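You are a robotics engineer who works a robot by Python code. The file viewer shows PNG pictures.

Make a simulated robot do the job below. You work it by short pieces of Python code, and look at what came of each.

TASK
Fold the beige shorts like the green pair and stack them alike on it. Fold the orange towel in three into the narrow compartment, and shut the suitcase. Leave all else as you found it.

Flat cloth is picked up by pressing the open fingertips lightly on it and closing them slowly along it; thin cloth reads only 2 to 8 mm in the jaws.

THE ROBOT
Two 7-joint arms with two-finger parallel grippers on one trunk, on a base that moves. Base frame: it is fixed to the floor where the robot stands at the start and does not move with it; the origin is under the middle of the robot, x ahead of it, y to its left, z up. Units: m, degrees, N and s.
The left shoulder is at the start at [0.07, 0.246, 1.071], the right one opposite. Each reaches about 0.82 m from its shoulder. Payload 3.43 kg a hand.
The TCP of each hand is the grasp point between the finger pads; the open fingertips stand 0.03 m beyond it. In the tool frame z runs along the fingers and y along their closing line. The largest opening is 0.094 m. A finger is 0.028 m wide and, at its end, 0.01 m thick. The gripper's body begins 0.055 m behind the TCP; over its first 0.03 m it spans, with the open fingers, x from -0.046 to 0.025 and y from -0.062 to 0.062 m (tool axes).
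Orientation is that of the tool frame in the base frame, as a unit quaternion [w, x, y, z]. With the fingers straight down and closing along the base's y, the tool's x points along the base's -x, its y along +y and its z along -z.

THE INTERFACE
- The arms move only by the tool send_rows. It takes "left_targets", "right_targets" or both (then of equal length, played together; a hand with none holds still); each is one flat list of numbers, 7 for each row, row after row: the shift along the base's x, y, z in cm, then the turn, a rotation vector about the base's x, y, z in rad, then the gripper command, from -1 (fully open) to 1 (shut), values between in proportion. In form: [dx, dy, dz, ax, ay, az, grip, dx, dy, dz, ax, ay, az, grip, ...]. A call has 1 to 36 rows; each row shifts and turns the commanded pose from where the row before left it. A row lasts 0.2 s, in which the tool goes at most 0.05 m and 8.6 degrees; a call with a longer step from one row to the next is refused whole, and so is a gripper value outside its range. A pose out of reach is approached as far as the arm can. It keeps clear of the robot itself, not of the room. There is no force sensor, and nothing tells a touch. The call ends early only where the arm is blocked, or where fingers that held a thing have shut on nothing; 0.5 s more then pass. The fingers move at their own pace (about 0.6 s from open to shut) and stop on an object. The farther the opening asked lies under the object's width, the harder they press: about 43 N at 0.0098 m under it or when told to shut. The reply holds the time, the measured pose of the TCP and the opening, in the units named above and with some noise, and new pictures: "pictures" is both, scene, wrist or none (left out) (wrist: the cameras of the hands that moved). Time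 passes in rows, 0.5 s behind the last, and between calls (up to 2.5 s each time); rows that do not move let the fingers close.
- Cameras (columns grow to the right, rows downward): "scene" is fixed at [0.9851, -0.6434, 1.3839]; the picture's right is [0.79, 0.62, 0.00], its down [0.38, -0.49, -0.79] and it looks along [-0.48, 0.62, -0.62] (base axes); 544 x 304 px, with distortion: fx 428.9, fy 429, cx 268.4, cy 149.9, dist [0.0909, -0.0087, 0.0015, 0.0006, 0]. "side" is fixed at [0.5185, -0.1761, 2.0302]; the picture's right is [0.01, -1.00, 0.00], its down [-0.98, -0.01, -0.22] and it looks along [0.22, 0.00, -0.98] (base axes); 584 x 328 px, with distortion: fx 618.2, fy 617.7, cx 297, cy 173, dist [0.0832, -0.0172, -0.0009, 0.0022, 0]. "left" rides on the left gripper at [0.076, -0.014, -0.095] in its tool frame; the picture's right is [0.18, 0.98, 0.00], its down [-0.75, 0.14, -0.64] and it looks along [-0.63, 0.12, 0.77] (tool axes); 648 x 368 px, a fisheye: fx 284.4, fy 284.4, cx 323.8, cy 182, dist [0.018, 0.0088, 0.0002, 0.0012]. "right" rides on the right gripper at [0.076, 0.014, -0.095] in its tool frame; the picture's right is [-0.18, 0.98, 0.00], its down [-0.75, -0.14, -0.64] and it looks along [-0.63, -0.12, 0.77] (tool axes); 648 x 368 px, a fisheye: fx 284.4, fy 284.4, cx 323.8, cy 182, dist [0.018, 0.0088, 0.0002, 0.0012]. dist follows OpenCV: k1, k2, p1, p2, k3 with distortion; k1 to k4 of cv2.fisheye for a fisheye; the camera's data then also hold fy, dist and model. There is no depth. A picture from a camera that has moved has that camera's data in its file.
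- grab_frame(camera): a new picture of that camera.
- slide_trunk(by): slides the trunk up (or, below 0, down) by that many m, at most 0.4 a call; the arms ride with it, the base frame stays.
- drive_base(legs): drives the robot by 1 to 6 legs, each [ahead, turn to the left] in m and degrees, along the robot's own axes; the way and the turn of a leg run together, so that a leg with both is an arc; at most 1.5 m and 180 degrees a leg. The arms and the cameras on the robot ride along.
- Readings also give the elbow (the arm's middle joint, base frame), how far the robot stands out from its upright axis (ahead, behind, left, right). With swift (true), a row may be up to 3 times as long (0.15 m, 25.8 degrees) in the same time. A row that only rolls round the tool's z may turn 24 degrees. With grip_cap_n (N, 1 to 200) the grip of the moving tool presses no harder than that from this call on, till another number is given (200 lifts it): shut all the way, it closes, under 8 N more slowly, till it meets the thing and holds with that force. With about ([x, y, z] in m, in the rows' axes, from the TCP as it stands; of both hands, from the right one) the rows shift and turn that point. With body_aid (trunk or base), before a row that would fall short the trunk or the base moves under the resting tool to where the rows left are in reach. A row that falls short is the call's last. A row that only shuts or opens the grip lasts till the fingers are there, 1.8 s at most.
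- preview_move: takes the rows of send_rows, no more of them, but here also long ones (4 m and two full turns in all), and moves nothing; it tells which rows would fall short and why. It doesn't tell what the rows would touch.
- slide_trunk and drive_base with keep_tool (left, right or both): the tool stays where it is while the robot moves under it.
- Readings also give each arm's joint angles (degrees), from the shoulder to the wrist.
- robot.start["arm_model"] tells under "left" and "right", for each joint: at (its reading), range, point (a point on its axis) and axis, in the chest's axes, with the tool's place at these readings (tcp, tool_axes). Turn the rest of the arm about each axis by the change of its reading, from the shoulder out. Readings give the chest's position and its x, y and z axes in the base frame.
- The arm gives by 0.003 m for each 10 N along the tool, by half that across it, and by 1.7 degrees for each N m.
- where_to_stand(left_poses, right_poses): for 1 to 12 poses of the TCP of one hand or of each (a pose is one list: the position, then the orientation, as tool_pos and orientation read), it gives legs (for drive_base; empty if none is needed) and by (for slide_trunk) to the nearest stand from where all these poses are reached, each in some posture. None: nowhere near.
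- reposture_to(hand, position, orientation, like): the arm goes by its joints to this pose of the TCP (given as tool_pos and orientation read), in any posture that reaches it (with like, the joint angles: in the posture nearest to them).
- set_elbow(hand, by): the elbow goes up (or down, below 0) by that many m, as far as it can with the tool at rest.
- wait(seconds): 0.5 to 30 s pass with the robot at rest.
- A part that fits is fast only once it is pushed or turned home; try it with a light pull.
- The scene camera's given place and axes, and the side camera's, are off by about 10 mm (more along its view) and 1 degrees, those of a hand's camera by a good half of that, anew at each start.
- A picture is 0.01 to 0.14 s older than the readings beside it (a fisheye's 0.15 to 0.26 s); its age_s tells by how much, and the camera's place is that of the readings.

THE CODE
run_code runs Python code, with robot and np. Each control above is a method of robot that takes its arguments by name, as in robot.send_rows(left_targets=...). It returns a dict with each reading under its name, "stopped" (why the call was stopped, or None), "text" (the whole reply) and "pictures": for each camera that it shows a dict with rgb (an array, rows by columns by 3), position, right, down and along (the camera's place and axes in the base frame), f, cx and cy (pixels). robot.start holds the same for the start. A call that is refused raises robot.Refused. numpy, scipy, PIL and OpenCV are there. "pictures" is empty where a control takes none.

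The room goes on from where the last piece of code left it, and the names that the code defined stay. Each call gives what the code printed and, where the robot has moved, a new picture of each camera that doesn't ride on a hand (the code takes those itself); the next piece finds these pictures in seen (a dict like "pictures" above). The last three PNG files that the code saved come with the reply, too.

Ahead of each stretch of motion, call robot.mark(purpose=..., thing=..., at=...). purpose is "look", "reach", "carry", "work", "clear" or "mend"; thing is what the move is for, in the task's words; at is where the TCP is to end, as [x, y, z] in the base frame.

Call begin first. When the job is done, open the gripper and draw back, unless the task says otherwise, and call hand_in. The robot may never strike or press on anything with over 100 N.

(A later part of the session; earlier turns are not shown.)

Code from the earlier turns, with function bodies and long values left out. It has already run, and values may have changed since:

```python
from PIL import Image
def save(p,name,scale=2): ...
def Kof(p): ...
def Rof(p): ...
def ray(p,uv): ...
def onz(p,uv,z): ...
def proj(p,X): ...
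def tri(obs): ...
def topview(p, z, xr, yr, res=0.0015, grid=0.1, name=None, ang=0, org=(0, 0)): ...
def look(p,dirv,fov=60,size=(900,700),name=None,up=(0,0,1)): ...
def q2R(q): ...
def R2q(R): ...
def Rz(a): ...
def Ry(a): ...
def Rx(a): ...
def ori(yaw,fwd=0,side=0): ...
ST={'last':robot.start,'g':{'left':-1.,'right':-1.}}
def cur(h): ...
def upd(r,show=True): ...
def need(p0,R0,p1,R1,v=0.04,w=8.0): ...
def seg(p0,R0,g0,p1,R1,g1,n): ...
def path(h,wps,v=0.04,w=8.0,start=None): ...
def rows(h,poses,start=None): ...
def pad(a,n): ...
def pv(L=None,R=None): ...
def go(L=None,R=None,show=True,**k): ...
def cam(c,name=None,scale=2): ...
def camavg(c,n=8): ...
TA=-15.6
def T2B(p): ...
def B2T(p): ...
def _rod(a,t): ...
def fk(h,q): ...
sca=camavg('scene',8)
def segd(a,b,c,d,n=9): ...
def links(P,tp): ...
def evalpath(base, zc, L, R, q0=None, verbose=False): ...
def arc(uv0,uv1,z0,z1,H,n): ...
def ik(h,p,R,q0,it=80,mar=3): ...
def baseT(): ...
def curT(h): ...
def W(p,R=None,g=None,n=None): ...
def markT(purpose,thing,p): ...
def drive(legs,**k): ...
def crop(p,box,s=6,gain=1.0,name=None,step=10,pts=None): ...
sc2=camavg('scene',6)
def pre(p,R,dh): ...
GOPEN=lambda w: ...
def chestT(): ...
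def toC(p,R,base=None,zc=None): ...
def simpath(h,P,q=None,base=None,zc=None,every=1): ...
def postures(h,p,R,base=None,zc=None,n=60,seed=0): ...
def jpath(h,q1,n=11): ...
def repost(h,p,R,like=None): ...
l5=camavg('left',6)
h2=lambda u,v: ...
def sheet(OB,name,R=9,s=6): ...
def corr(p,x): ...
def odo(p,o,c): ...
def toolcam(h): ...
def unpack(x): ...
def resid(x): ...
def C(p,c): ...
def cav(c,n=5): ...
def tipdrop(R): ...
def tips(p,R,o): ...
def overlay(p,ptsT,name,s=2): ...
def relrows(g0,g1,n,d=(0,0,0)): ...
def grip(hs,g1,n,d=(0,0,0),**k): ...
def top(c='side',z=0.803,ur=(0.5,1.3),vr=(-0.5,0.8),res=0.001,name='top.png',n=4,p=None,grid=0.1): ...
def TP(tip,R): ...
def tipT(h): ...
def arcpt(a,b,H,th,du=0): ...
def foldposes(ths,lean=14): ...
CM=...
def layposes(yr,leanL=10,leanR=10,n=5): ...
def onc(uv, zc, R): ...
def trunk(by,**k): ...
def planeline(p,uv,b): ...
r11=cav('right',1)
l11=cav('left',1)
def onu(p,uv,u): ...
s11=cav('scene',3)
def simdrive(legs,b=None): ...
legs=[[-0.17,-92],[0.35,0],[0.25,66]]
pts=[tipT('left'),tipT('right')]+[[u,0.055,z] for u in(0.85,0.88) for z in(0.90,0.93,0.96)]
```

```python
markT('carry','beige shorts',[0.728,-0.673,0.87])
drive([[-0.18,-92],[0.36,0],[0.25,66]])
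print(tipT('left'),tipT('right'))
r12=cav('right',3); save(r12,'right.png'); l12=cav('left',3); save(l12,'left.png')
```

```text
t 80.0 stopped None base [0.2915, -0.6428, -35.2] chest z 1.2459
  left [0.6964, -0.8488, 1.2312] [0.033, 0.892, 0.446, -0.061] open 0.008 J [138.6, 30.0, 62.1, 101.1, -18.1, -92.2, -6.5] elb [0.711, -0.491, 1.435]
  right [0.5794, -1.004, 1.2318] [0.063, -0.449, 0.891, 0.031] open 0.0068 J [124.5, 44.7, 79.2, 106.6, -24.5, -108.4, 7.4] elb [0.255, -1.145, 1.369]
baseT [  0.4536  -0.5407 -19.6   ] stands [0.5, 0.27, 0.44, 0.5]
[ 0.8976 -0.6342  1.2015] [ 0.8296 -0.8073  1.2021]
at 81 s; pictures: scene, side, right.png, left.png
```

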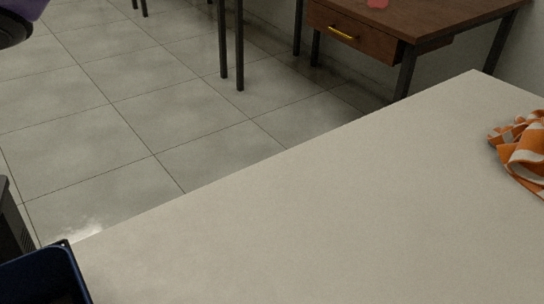

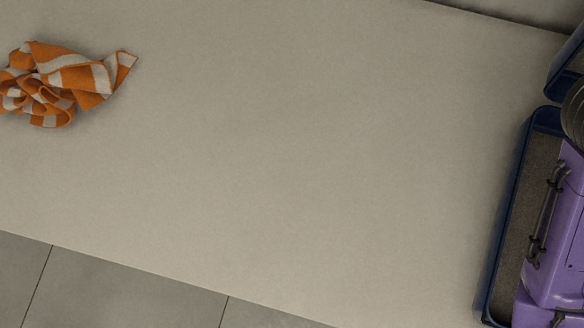

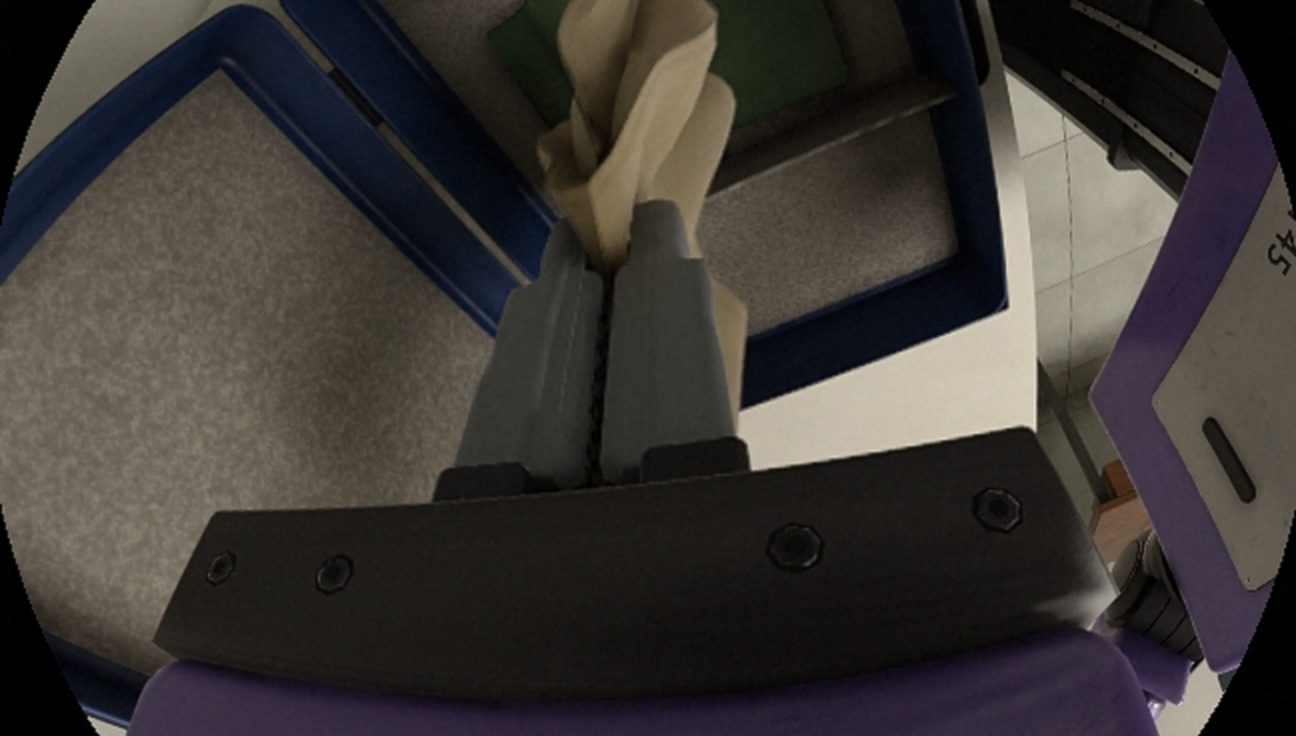

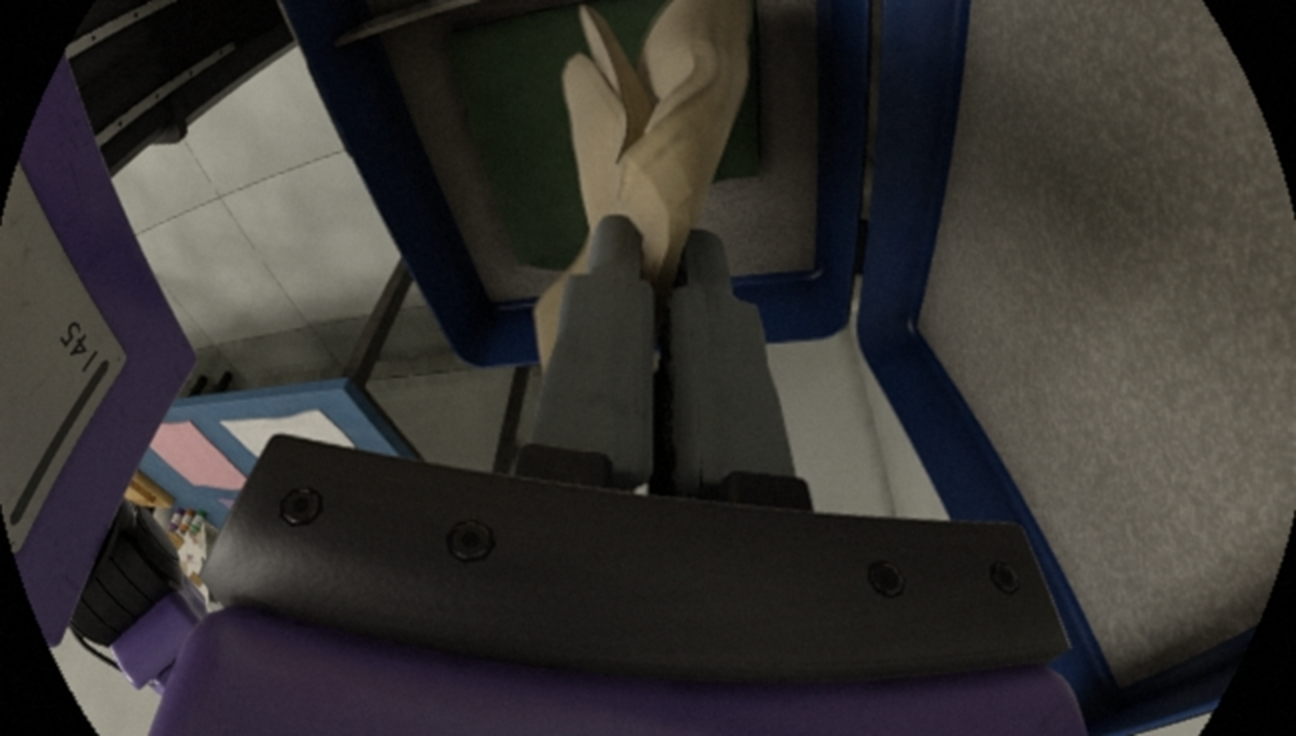

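```python
def br(p,g=2.2): q=dict(p); q['rgb']=np.clip(p['rgb'].astype(float)*g,0,255).astype('u1'); return q
topview(br(l12),0.82,(0.55,1.15),(-1.08,-0.3),res=0.001,ang=TA,name='a.png',grid=0.05)
topview(br(r12),0.82,(0.55,1.15),(-1.08,-0.3),res=0.001,ang=TA,name='b.png',grid=0.05)
def onv(p,uv,v):
    o=B2T(p['position']);d=B2T(ray(p,uv)); t=(v-o[1])/d[:,1]; return o+d*t[:,None]
print('lid right rim l12',onv(l12,[h2(862,350),h2(905,430),h2(965,518),h2(1085,730)],-0.99))
print('lid right rim r12',onv(r12,[h2(215,15),h2(100,100),h2(10,185)],-0.99))
print('lid left rim sd',onv(CM['sd'],[(545,92),(560,60),(583,20)],-0.355))
print('lid left rim r1',onv(CM['r1'],[h2(1035,300),h2(1070,385),h2(1145,560),h2(1155,660)],-0.355))
print('lid left rim r3',onv(CM['r3'],[h2(775,5),h2(845,170)],-0.355))
```

```text
lid right rim l12 [[ 1.0504 -0.99    0.9203]
 [ 1.0703 -0.99    1.0244]
 [ 1.1033 -0.99    1.1211]
 [ 1.1642 -0.99    1.3162]]
lid right rim r12 [[ 1.0488 -0.99    0.9465]
 [ 1.07   -0.99    1.055 ]
 [ 1.0866 -0.99    1.1261]]
lid left rim sd [[ 1.0658 -0.355   0.9147]
 [ 1.1128 -0.355   0.9589]
 [ 1.1567 -0.355   1.031 ]]
lid left rim r1 [[ 1.0365 -0.355   0.9478]
 [ 1.0739 -0.355   1.035 ]
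 [ 1.0484 -0.355   1.2273]
 [ 1.1374 -0.355   1.3187]]
lid left rim r3 [[ 1.0877 -0.355   0.9441]
 [ 1.1234 -0.355   1.037 ]]
at 81 s; pictures: a.png, b.png
```

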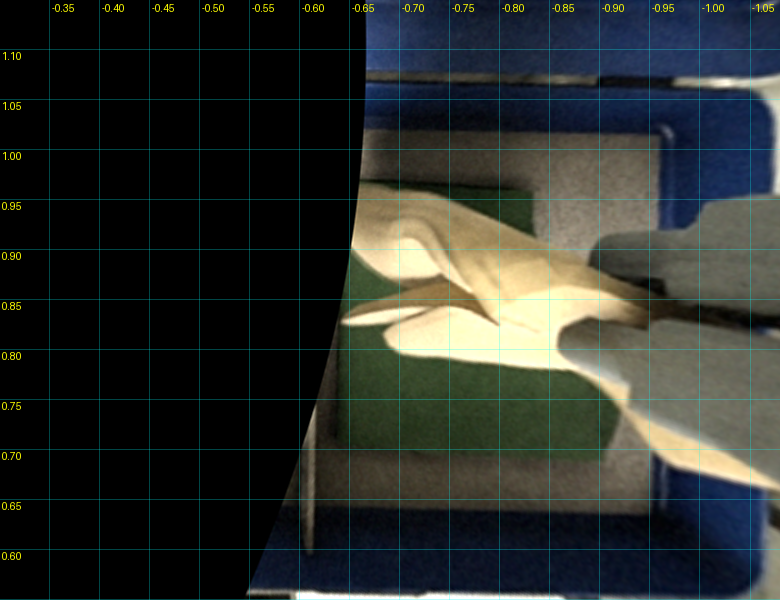

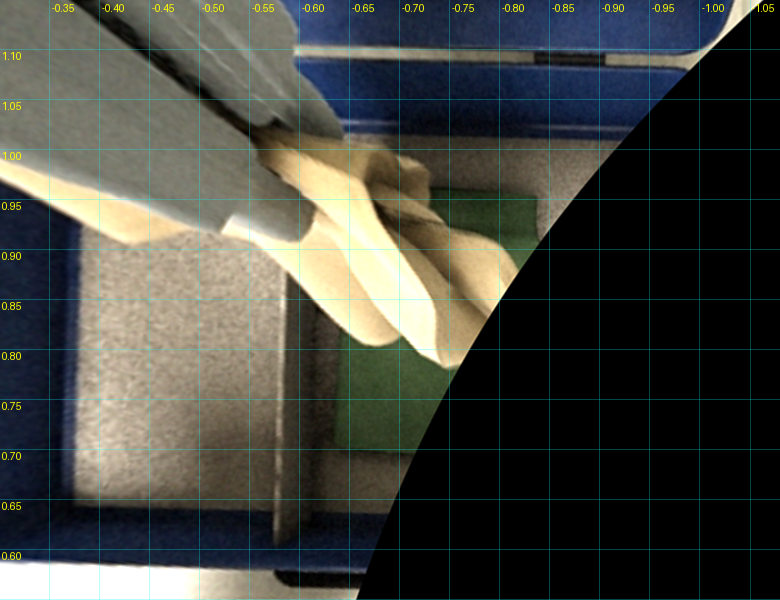

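```python
Rl_h,Rr_h=curT('left')[1],curT('right')[1]
dyaw=-2.5-(2.5+(baseT()[2]-4.2))
def lay(u,z,ph):
    Rl=Rz(-2.5)*Ry(-ph)*ori(-90,8); Rr=Rz(-2.5)*Ry(-ph)*ori(90,8); dv=-(u-0.732)*0.04
    return (TP([u,-0.683+dv,z],Rl),Rl),(TP([u-0.008,-0.8705+dv,z],Rr),Rr)
keys=[(0.965,1.185,8,7),(0.982,1.11,10,4),(0.975,1.07,12,2),(0.912,0.975,14,5),(0.815,0.905,15,5),(0.755,0.86,15,3),(0.732,0.838,15,3)]
PL=path('left',[W(*lay(*k[:3])[0],None,k[3]) for k in keys]); PR=path('right',[W(*lay(*k[:3])[1],None,k[3]) for k in keys])
r=pv(PL,PR); simpath('left',PL,every=5); simpath('right',PR,every=5)
print([round(float(np.linalg.norm(a[0]+a[1].apply([0,0,.03])-b_[0]-b_[1].apply([0,0,.03]))),3) for a,b_ in zip(PL,PR)][:9])
```

```text
rows 29 every row is in reach
0 0.0 [138.  28.  62.  99. -19. -91.  -5.] elb [0.26 0.36 0.19]
5 0.0 [136.  19.  58.  90. -26. -84.   3.] elb [0.28 0.31 0.19]
10 0.0 [130.  16.  53.  91. -38. -71.   4.] elb [0.3  0.3  0.17]
15 0.0 [128.  11.  46. 103. -56. -53.  16.] elb [0.31 0.28 0.16]
20 0.0 [128.  -3.  41. 114. -76. -38.  42.] elb [0.31 0.21 0.16]
25 0.0 [122. -20.  42. 117. -98. -39.  78.] elb [0.31 0.13 0.12]
28 0.0 [ 115.  -20.   42.  116. -101.  -47.   83.] elb [0.32 0.13 0.09]
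0 0.0 [ 122.   44.   80.  103.  -26. -109.    2.] elb [ 0.26 -0.43  0.12]
5 0.0 [ 112.   37.   84.   82.  -35. -109.  -24.] elb [ 0.3  -0.4   0.09]
10 0.0 [102.  36.  85.  80. -48. -98. -34.] elb [ 0.32 -0.39  0.05]
15 0.0 [ 93.  47.  82.  98. -65. -82. -34.] elb [ 0.29 -0.44  0.01]
20 0.0 [ 86.  61.  77. 116. -83. -71. -30.] elb [ 0.24 -0.48 -0.02]
25 0.0 [  76.   73.   70.  129. -105.  -60.  -27.] elb [ 0.18 -0.52 -0.04]
28 0.0 [  73.   75.   68.  130. -112.  -57.  -26.] elb [ 0.16 -0.52 -0.04]
[0.185, 0.184, 0.184, 0.184, 0.185, 0.186, 0.188, 0.188, 0.188]
at 82 s; pictures: scene, side
```

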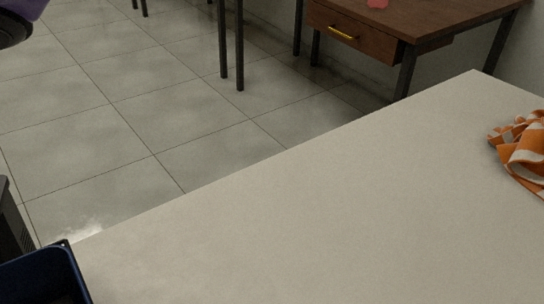

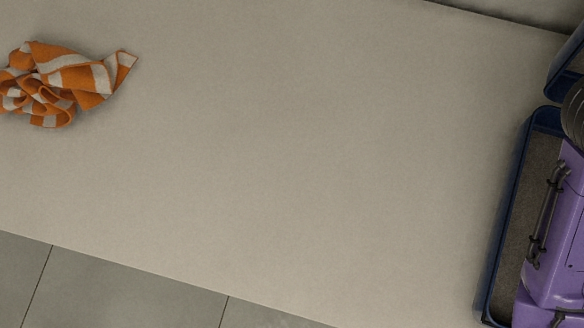

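```python
go(PL[:11],PR[:11])
r13=cav('right',2); save(br(r13,1.5),'right.png'); l13=cav('left',2); save(br(l13,1.5),'left.png')
```

```text
t 85.8 stopped None base [0.2914, -0.6428, -35.2] chest z 1.2459
  left [0.7561, -0.9252, 1.1398] [0.112, 0.808, 0.579, -0.007] open 0.008 J [130.6, 16.4, 52.6, 91.3, -37.5, -70.4, 3.6] elb [0.709, -0.567, 1.417]
  right [0.696, -1.112, 1.1388] [0.107, -0.587, 0.802, -0.03] open 0.0068 J [102.9, 35.9, 84.1, 79.9, -47.8, -97.1, -34.5] elb [0.322, -1.148, 1.299]
  err left [0.0002 0.0008 0.0005] 0.2
  err right [ 0.0009  0.0004 -0.0005] 0.2
at 87 s; pictures: scene, side, right.png, left.png
```

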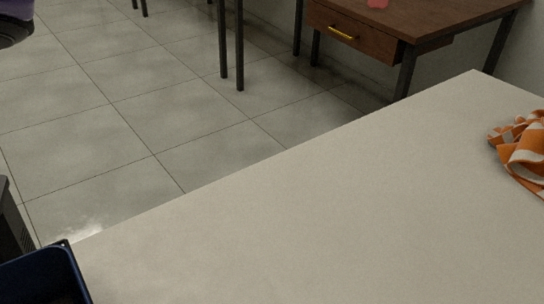

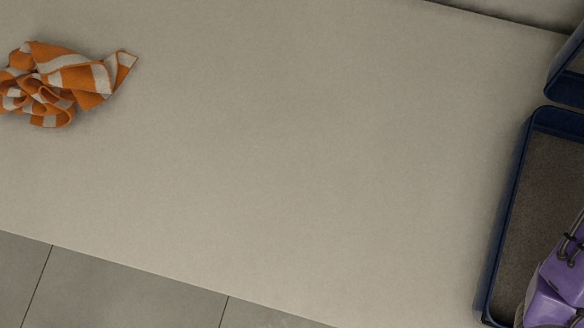

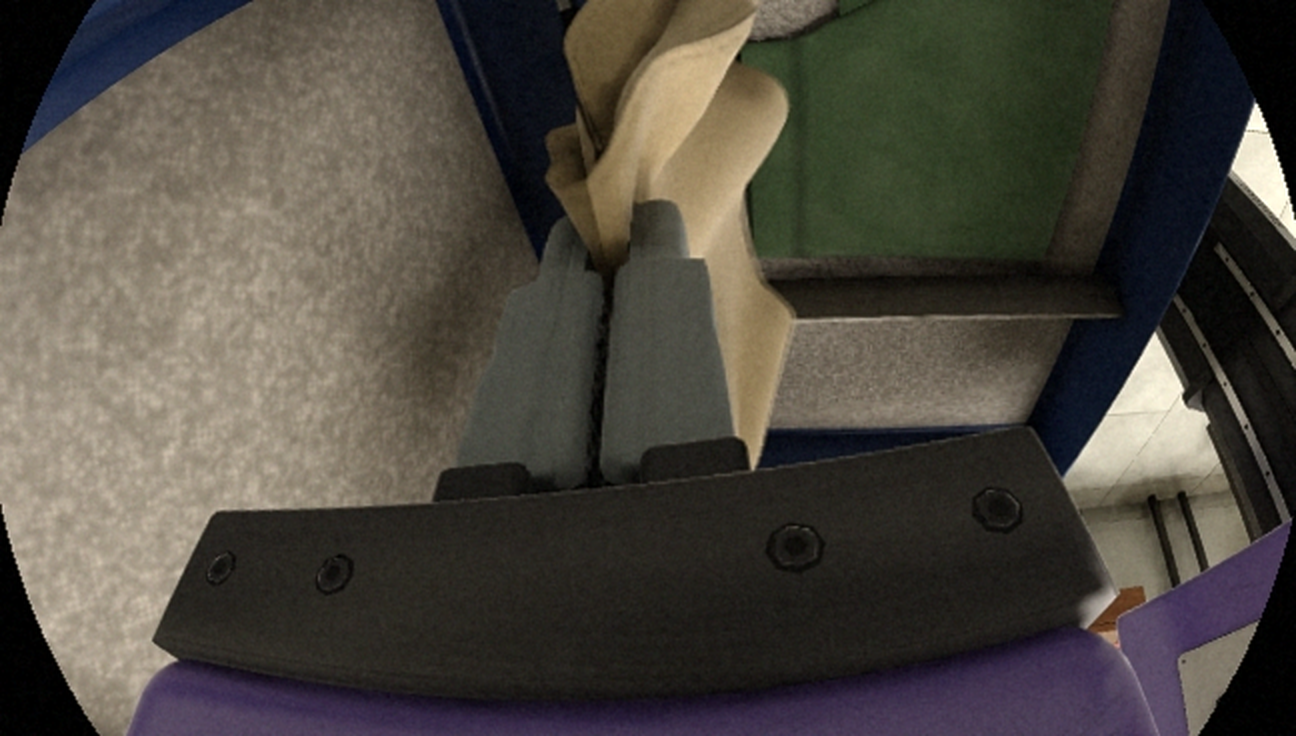

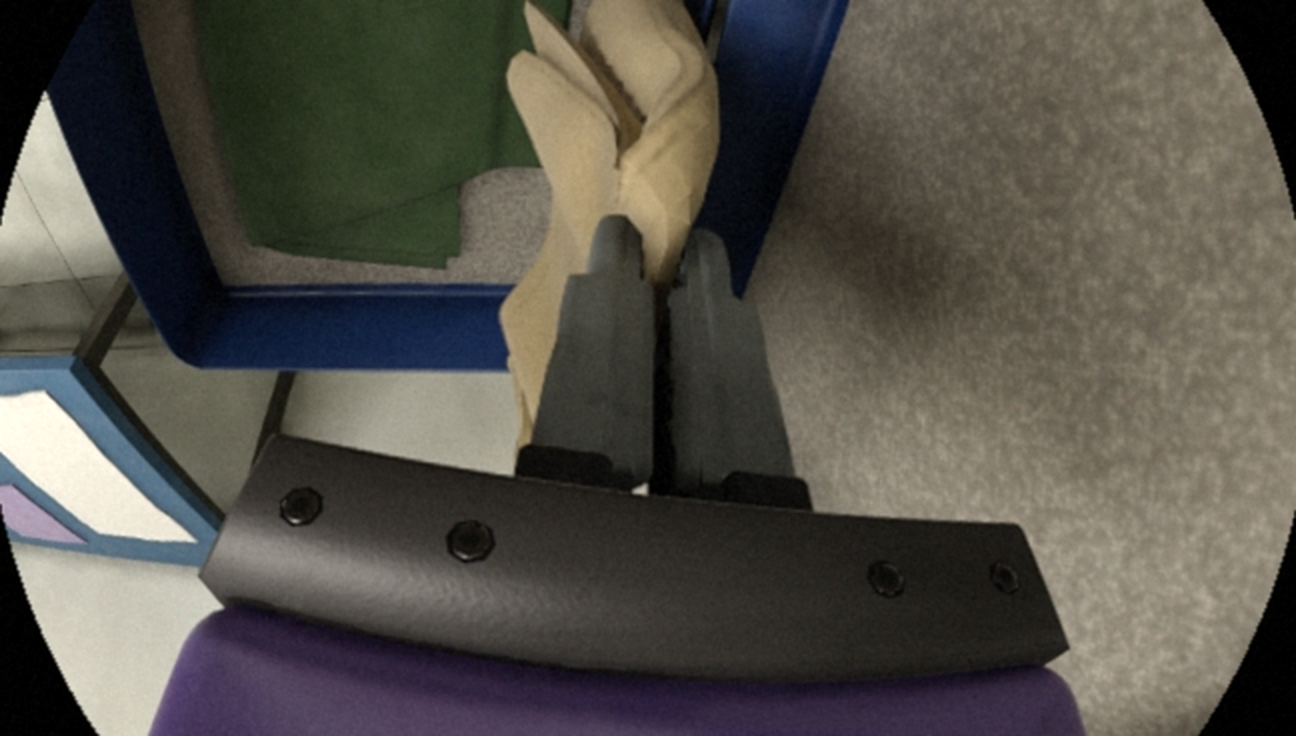

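```python
keys=[(0.977,1.07,12,2),(0.925,0.975,15,5),(0.82,0.905,15,6),(0.757,0.86,15,3),(0.734,0.840,15,3)]
PL=path('left',[W(*lay(*k[:3])[0],None,k[3]) for k in keys]); PR=path('right',[W(*lay(*k[:3])[1],None,k[3]) for k in keys])
r=pv(PL,PR)
if 'every row' in r['text']:
    go(PL,PR); print(tipT('left'),tipT('right'))
    r14=cav('right',2); save(br(r14,1.3),'right.png'); l14=cav('left',2); save(br(l14,1.3),'left.png')
```

```text
rows 19 every row is in reach
t 92.0 stopped None base [0.2915, -0.6428, -35.2] chest z 1.2466
  left [0.5172, -0.8484, 0.8685] [0.147, 0.806, 0.573, 0.021] open 0.008 J [106.6, -11.2, 45.5, 116.9, -101.9, -57.6, 80.6] elb [0.669, -0.705, 1.307]
  right [0.4563, -1.0346, 0.8689] [0.132, -0.589, 0.795, -0.066] open 0.0068 J [73.3, 74.1, 67.7, 130.2, -112.3, -57.5, -25.1] elb [0.129, -1.164, 1.206]
  err left [-0.0001  0.0005 -0.0002] 0.1
  err right [-0.0002  0.0007  0.0002] 0.2
[ 0.7339 -0.6826  0.8398] [ 0.7256 -0.87    0.8402]
at 92 s; pictures: scene, side, right.png, left.png
```

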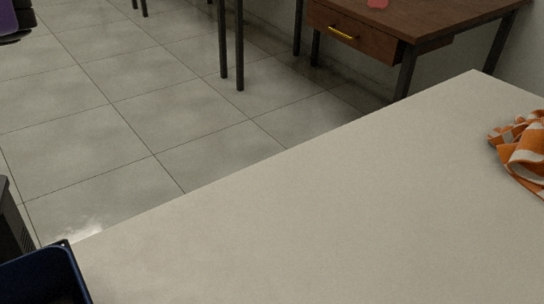

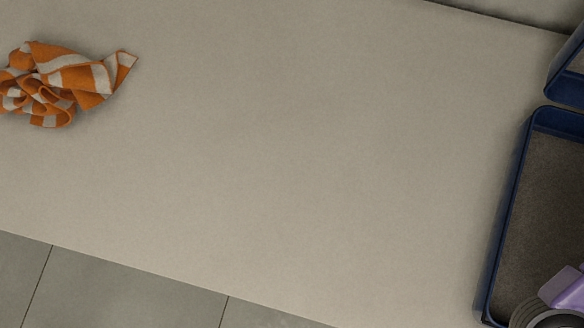

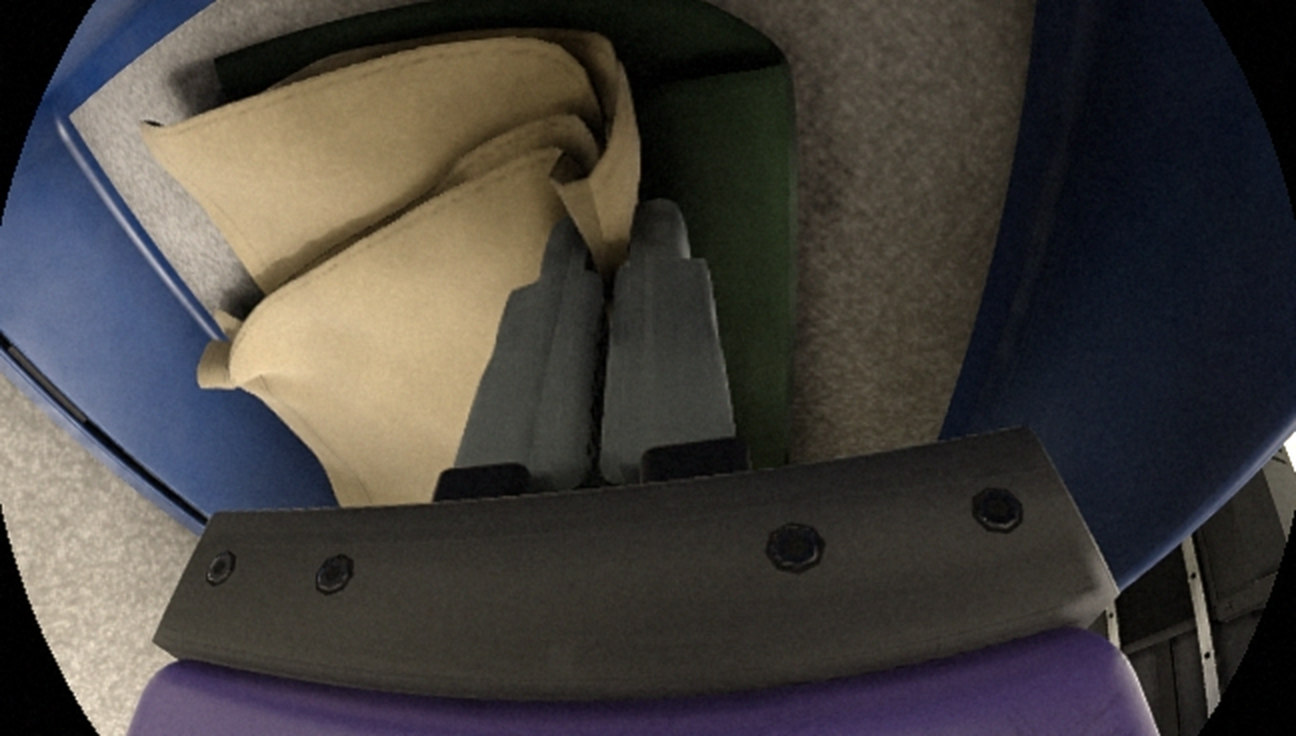

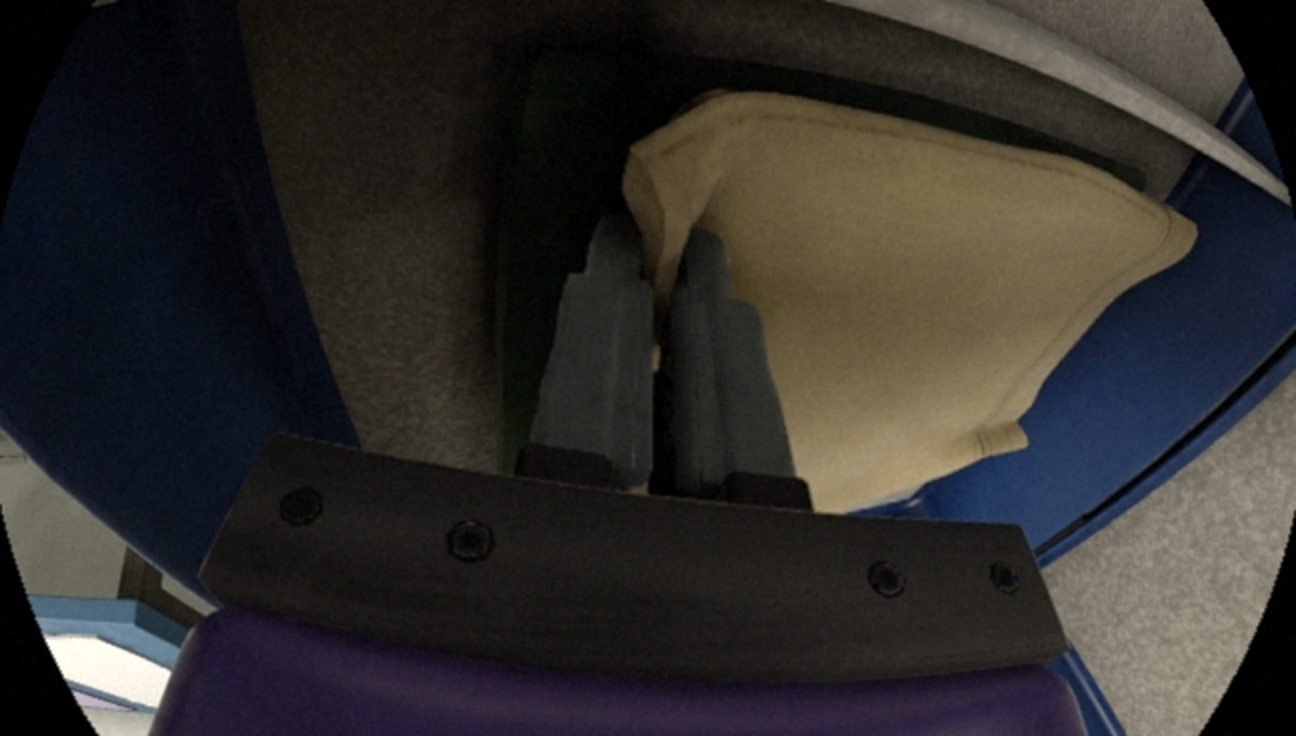

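```python
for z in(0.815,0.825,0.835,0.845):
    print(z,'r: beige hem',B2T(onz(r14,h2(145,122),z))[0],'green hem',B2T(onz(r14,h2(215,58),z))[0],'green front',B2T(onz(r14,h2(790,55),z))[0])
    print('   l: beige waist',B2T(onz(l14,h2(1195,230),z))[0],'green waist',B2T(onz(l14,h2(1145,175),z))[0],'green front',B2T(onz(l14,h2(535,50),z))[0],'beige edge',B2T(onz(l14,h2(850,108),z))[0])
print(B2T(tri([(r14,h2(200,385)),(l14,h2(1027,442))])[0]))
```

```text
0.815 r: beige hem [ 0.9226 -0.9436  0.815 ] green hem [ 0.8557 -0.9493  0.815 ] green front [ 0.6844 -0.9074  0.815 ]
   l: beige waist [ 1.07   -0.6663  0.815 ] green waist [ 0.966  -0.6433  0.815 ] green front [ 0.7053 -0.636   0.815 ] beige edge [ 0.7909 -0.6447  0.815 ]
0.825 r: beige hem [ 0.903 -0.944  0.825] green hem [ 0.8415 -0.9492  0.825 ] green front [ 0.6838 -0.9107  0.825 ]
   l: beige waist [ 1.0406 -0.6606  0.825 ] green waist [ 0.9448 -0.6394  0.825 ] green front [ 0.7045 -0.6326  0.825 ] beige edge [ 0.7834 -0.6406  0.825 ]
0.835 r: beige hem [ 0.8834 -0.9444  0.835 ] green hem [ 0.8272 -0.9492  0.835 ] green front [ 0.6833 -0.914   0.835 ]
   l: beige waist [ 1.0112 -0.6548  0.835 ] green waist [ 0.9235 -0.6354  0.835 ] green front [ 0.7037 -0.6293  0.835 ] beige edge [ 0.7758 -0.6366  0.835 ]
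0.845 r: beige hem [ 0.8639 -0.9448  0.845 ] green hem [ 0.813  -0.9491  0.845 ] green front [ 0.6827 -0.9173  0.845 ]
   l: beige waist [ 0.9818 -0.6491  0.845 ] green waist [ 0.9023 -0.6315  0.845 ] green front [ 0.7029 -0.6259  0.845 ] beige edge [ 0.7683 -0.6325  0.845 ]
[ 0.9931 -0.8135  0.849 ]
at 92 s; pictures: none, as the robot has not moved
```

```python
pl,Rl=curT('left'); pr,Rr=curT('right')
def rel(p,R,R2,dv): return [W(p+[-0.009,0,0],None,None,2),W(p+[-0.009,0,0.006],None,GOPEN(0.04),3),W(p+[-0.016,0,0.05],None,GOPEN(0.045),3),W(p+[0.04,dv,0.20],R2,GOPEN(0.06),5)]
PL=path('left',rel(pl,Rl,ori(-80,8),0.05)); PR=path('right',rel(pr,Rr,ori(70,8),0.0))
r=pv(PL,PR)
if 'every row' in r['text']:
    markT('clear','beige shorts',B2T(PL[-1][0])); go(PL,PR)
    r15=cav('right',4); save(br(r15,1.3),'right.png'); l15=cav('left',4); save(br(l15,1.3),'left.png')
    topview(br(l15,1.5),0.83,(0.55,1.15),(-1.08,-0.5),res=0.0008,ang=TA,name='a.png',grid=0.05)
```

```text
rows 13 every row is in reach
t 96.3 stopped None base [0.2915, -0.6428, -35.2] chest z 1.2456
  left [0.5697, -0.8108, 1.0672] [0.046, 0.739, 0.67, -0.05] open 0.0604 J [127.5, 26.2, 62.3, 131.6, -55.8, -65.6, 51.8] elb [0.732, -0.527, 1.4]
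  right [0.4951, -1.0454, 1.069] [0.062, -0.456, 0.887, 0.033] open 0.0597 J [99.2, 69.0, 82.4, 128.1, -52.4, -98.5, -1.0] elb [0.162, -1.174, 1.263]
  err left [ 0.0005  0.0002 -0.0013] 0.2
  err right [ 0.0003 -0.      0.0001] 0.1
at 96 s; pictures: scene, side, right.png, left.png, a.png
```

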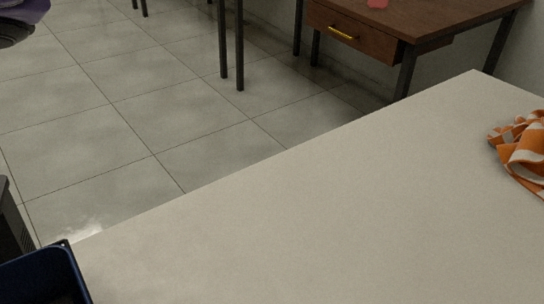

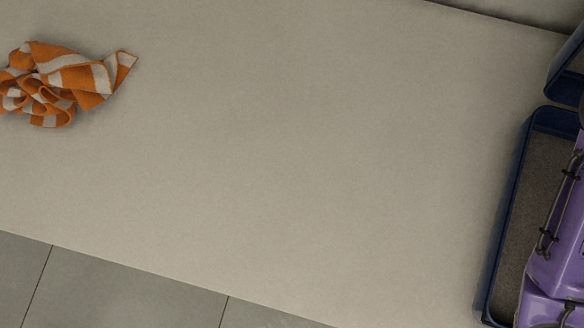

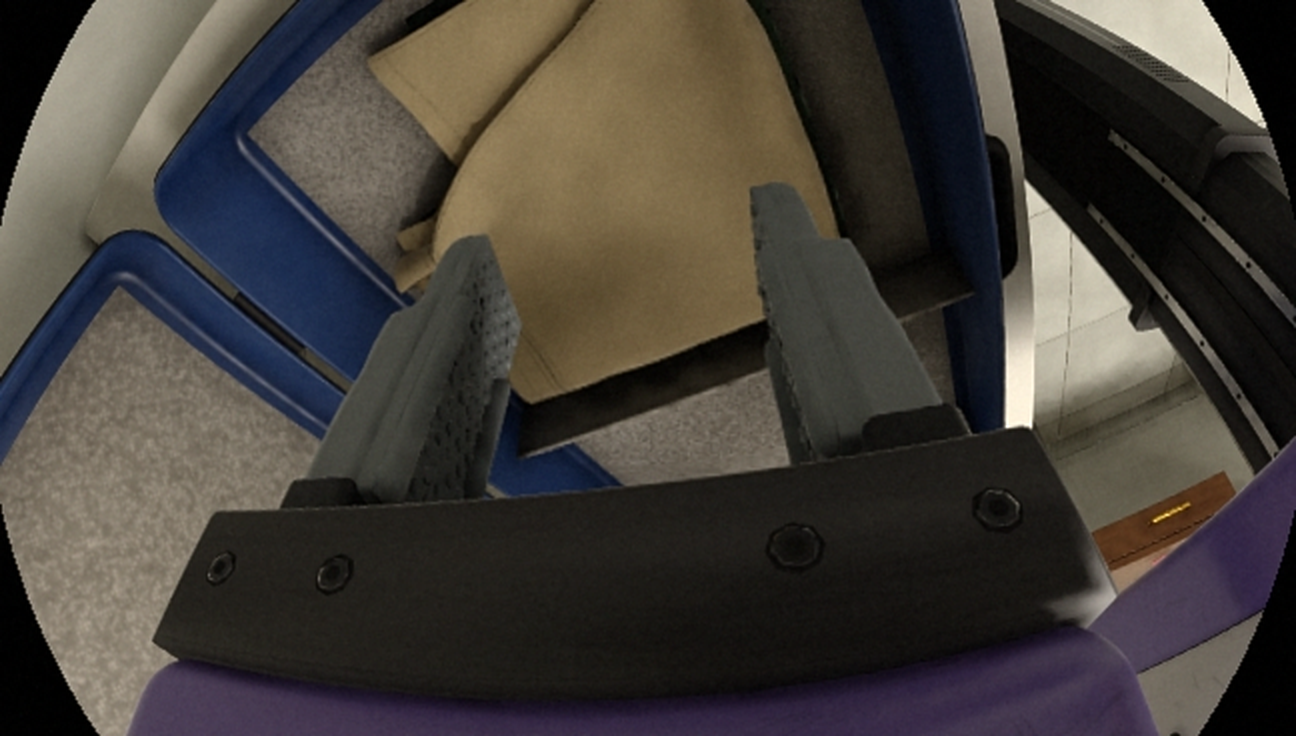

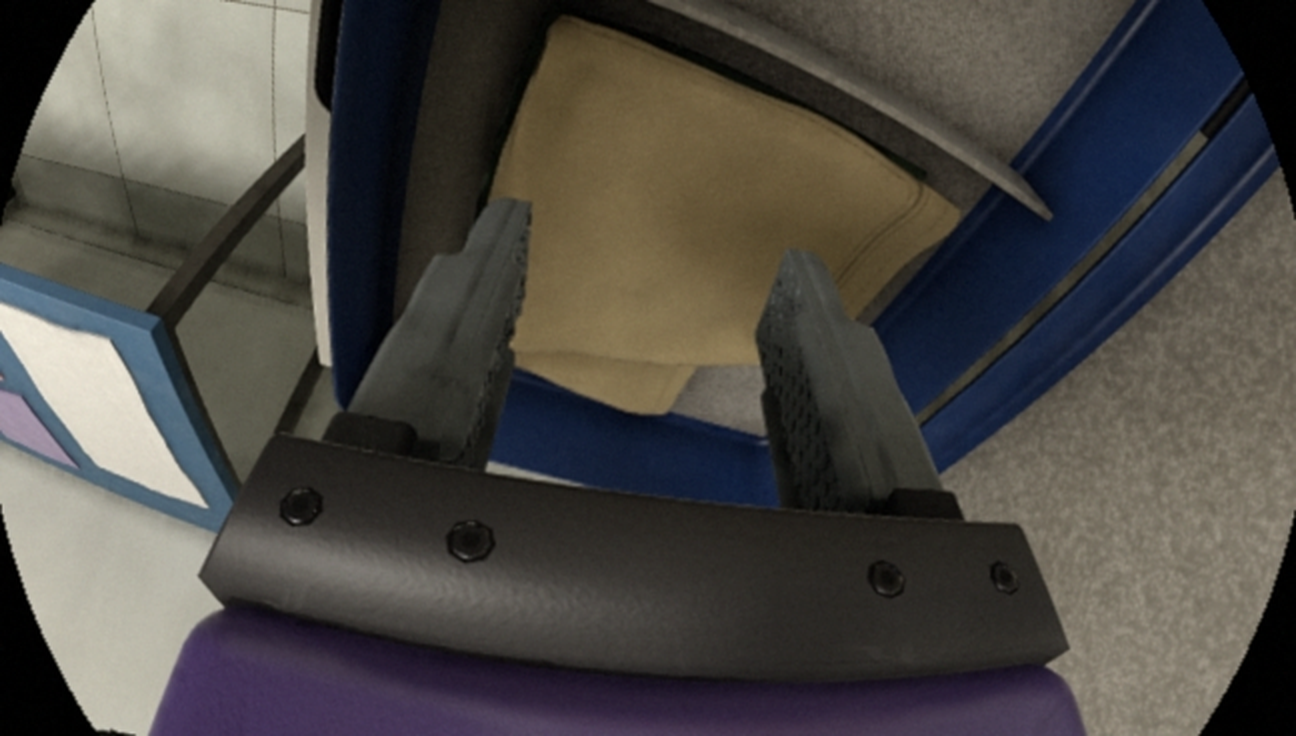

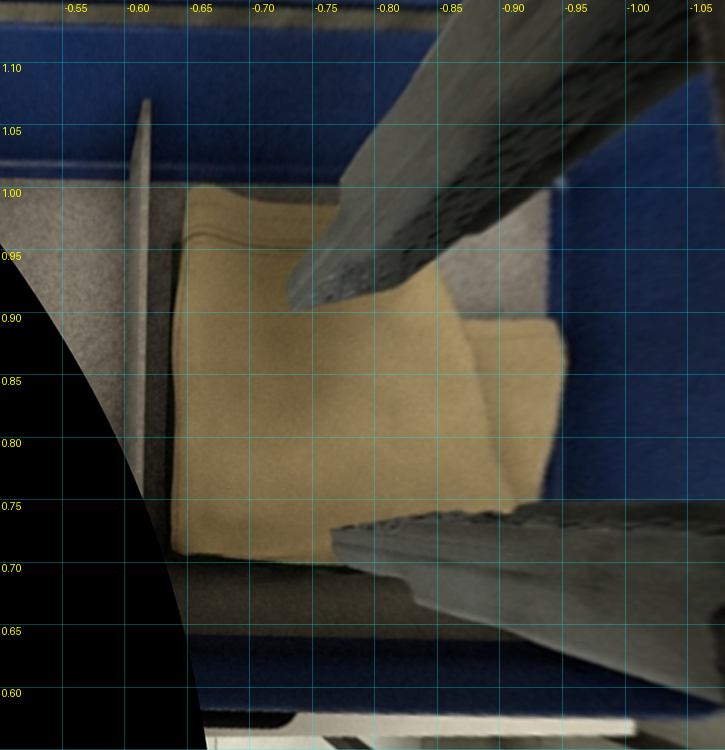

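```python
crop(r15,(160,0,440,220),4,1.6,'a.png',20)
sdt=cav('side',12); sct=cav('scene',12)
crop(sdt,(0,25,150,140),8,1.5,'b.png')
a=crop(sct,(470,90,544,220),6,1.5); b=crop(l5,(450,170,620,310),6,1.5)
im=Image.new('RGB',(a.width+b.width,max(a.height,b.height))); im.paste(a,(0,0)); im.paste(b,(a.width,0)); im.save('c.png')
for a_,b_ in((h2(370,62),h2(668,410)),(h2(527,402),h2(960,210))): X_,e=tri([(r15,a_),(l15,b_)]); print(B2T(X_),e)
```

```text
[ 0.8955 -0.9423  0.8235] [0.0026, 0.0026]
[ 0.9986 -0.6493  0.8317] [0.002, 0.002]
at 96 s; pictures: a.png, b.png, c.png
```

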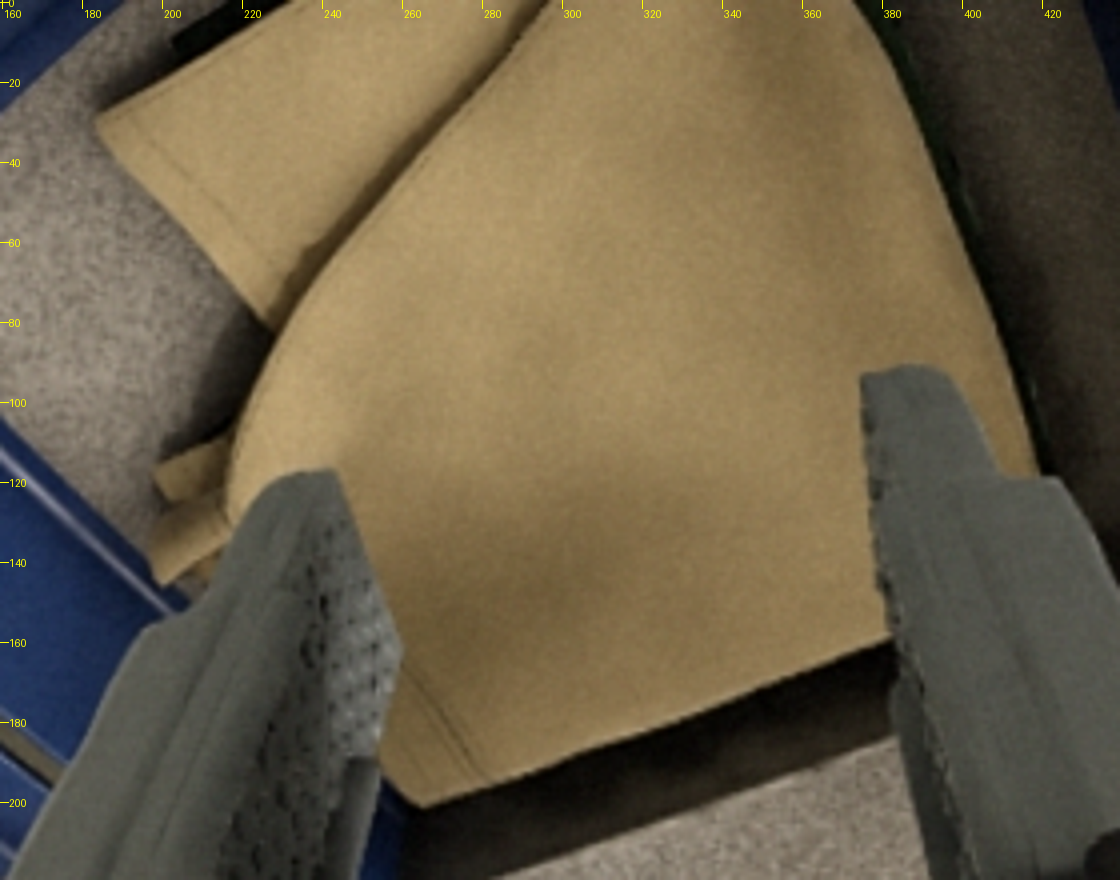

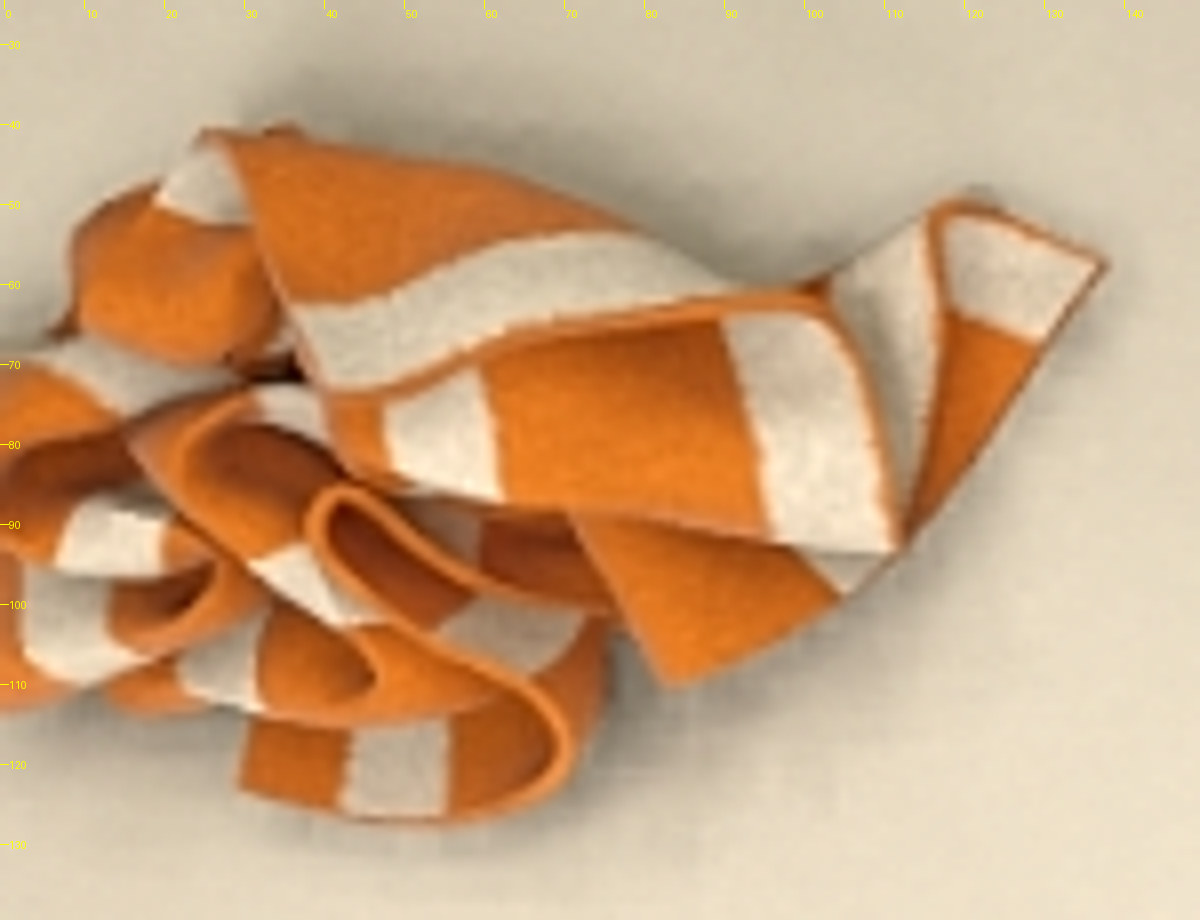

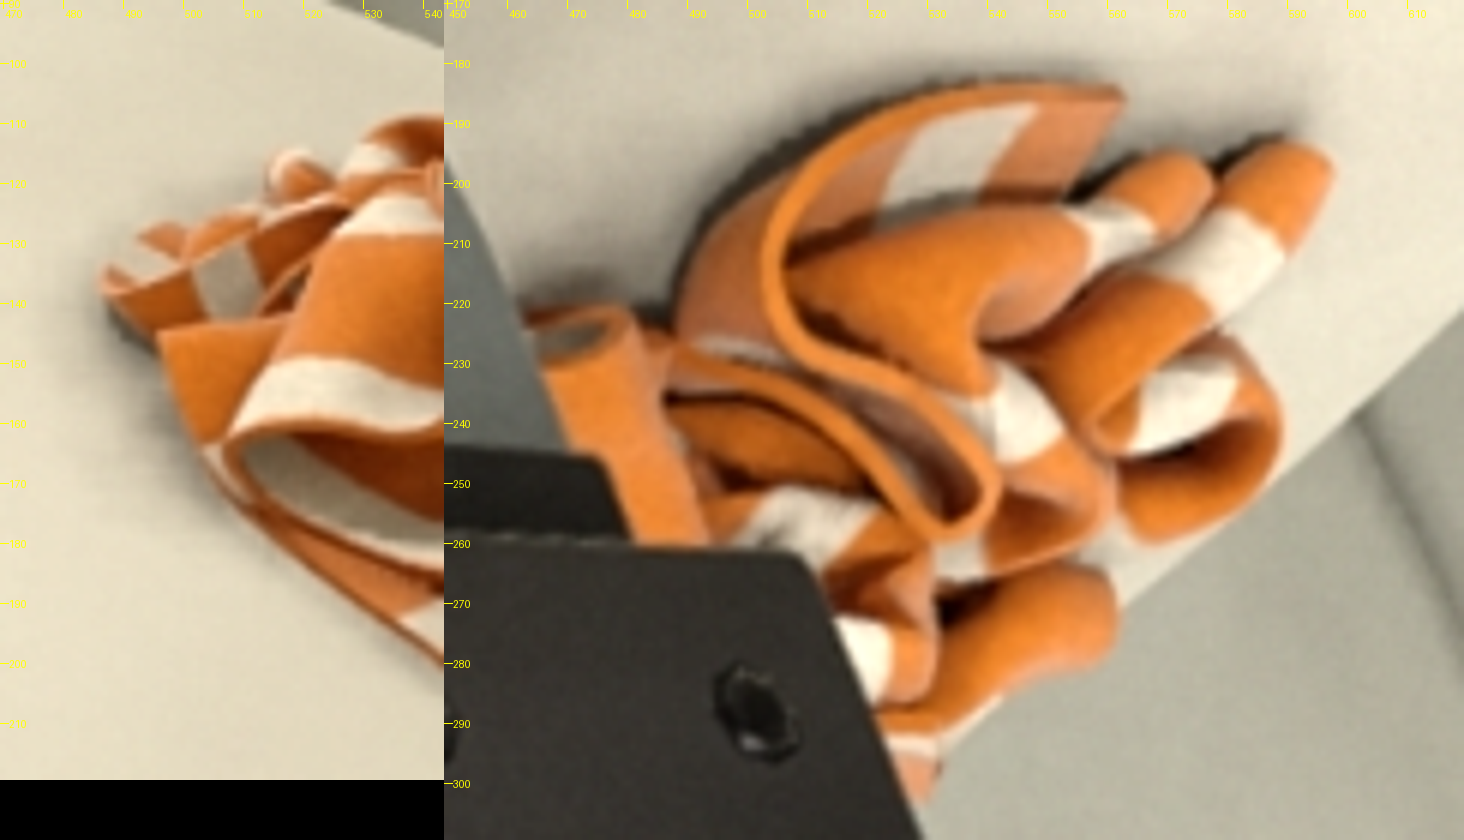

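```python
legs=[[-0.16,110],[0.65,0],[0.2,-65]]; simdrive(legs)
markT('reach','orange towel',[0.95,0.46,0.83])
drive(legs[:1])
b=baseT(); legs=[[0.65,90.4-b[2]],[0.2,-65]]; simdrive(legs)
if ST['last']['stopped'] is None: drive(legs)
print(curT('left')[0],curT('right')[0])
```

```text
[ 0.342 -0.62  90.4  ]
[ 0.338  0.03  90.4  ]
[ 0.438  0.191 25.4  ]
column max u 0.469
t 101.3 stopped None base [0.1638, -0.6866, 75.3] chest z 1.2456
  left [0.2207, -0.3705, 1.067] [0.067, -0.127, 0.99, 0.009] open 0.0604 J [127.5, 26.1, 62.2, 131.5, -55.7, -65.6, 51.7] elb [-0.102, -0.317, 1.4]
  right [0.466, -0.3606, 1.0684] [-0.01, 0.988, -0.134, -0.072] open 0.0597 J [99.2, 69.4, 82.3, 128.3, -52.7, -97.9, -1.5] elb [0.7011, -0.631, 1.263]
baseT [ 0.3424 -0.6173 90.9   ] stands [0.45, 0.27, 0.42, 0.58]
[ 0.335  0.033 90.4  ]
[ 0.436  0.193 25.4  ]
column max u 0.471
t 107.9 stopped None base [0.4716, 0.0565, 9.4] chest z 1.2456
  left [0.7863, 0.1369, 1.0669] [0.062, 0.428, 0.901, -0.03] open 0.0604 J [127.6, 26.0, 62.2, 131.5, -55.8, -65.5, 51.8] elb [0.702, 0.452, 1.4]
  right [0.8976, -0.0816, 1.0694] [-0.048, 0.76, -0.646, -0.055] open 0.0597 J [99.4, 69.4, 82.3, 128.3, -52.6, -98.0, -1.4] elb [0.751, -0.409, 1.263]
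baseT [ 0.439   0.1812 25.    ] stands [0.45, 0.27, 0.42, 0.57]
[0.7205 0.3433 1.0669] [0.8865 0.1628 1.0694]
at 108 s; pictures: scene, side
```

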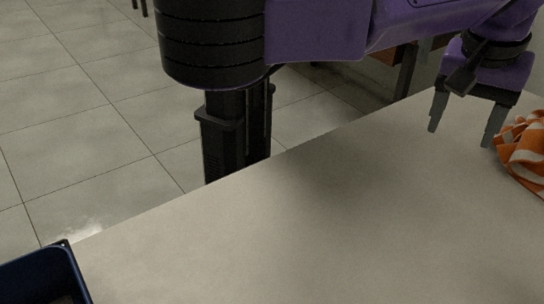

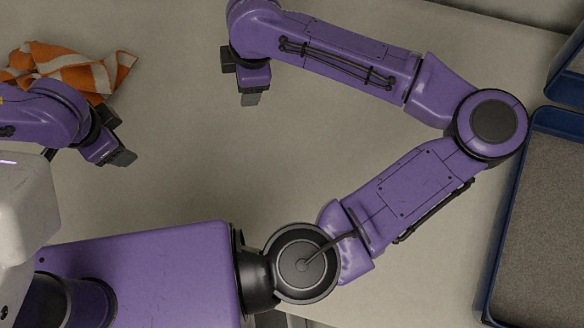

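```python
PL=path('left',[W([0.80,0.58,1.00],ori(10,5),GOPEN(0.06),10)]); PR=path('right',[W([0.90,0.40,0.97],ori(60,8),GOPEN(0.06),10)])
r=pv(PL,PR); simpath('left',PL,every=9); simpath('right',PR,every=9)
if 'every row' in r['text']:
    go(PL,PR)
    r16=cav('right',4); save(r16,'right.png'); l16=cav('left',4); save(l16,'left.png')
```

```text
rows 10 every row is in reach
0 0.0 [128.  29.  59. 131. -57. -65.  53.] elb [0.29 0.37 0.15]
9 0.0 [122.  42.  42. 108. -59. -66.  56.] elb [0.27 0.43 0.1 ]
0 0.0 [ 98.  64.  81. 126. -56. -95.   6.] elb [ 0.22 -0.49  0.02]
9 0.0 [ 92.  18.  74.  89. -70. -81.  60.] elb [ 0.35 -0.31 -0.  ]
t 110.5 stopped None base [0.4716, 0.0565, 9.4] chest z 1.2457
  left [0.9271, 0.3443, 0.9992] [0.042, 0.049, 0.998, 0.0] open 0.0604 J [121.6, 41.5, 42.3, 107.8, -58.7, -66.3, 56.7] elb [0.674, 0.522, 1.348]
  right [0.9752, 0.1435, 0.9697] [0.064, -0.378, 0.923, 0.026] open 0.0597 J [91.3, 18.3, 74.5, 89.2, -70.3, -81.1, 60.4] elb [0.872, -0.189, 1.244]
  err left [ 0.0006  0.0008 -0.0008] 0.3
  err right [ 0.0008  0.0003 -0.0003] 0.2
at 110 s; pictures: scene, side, right.png, left.png
```

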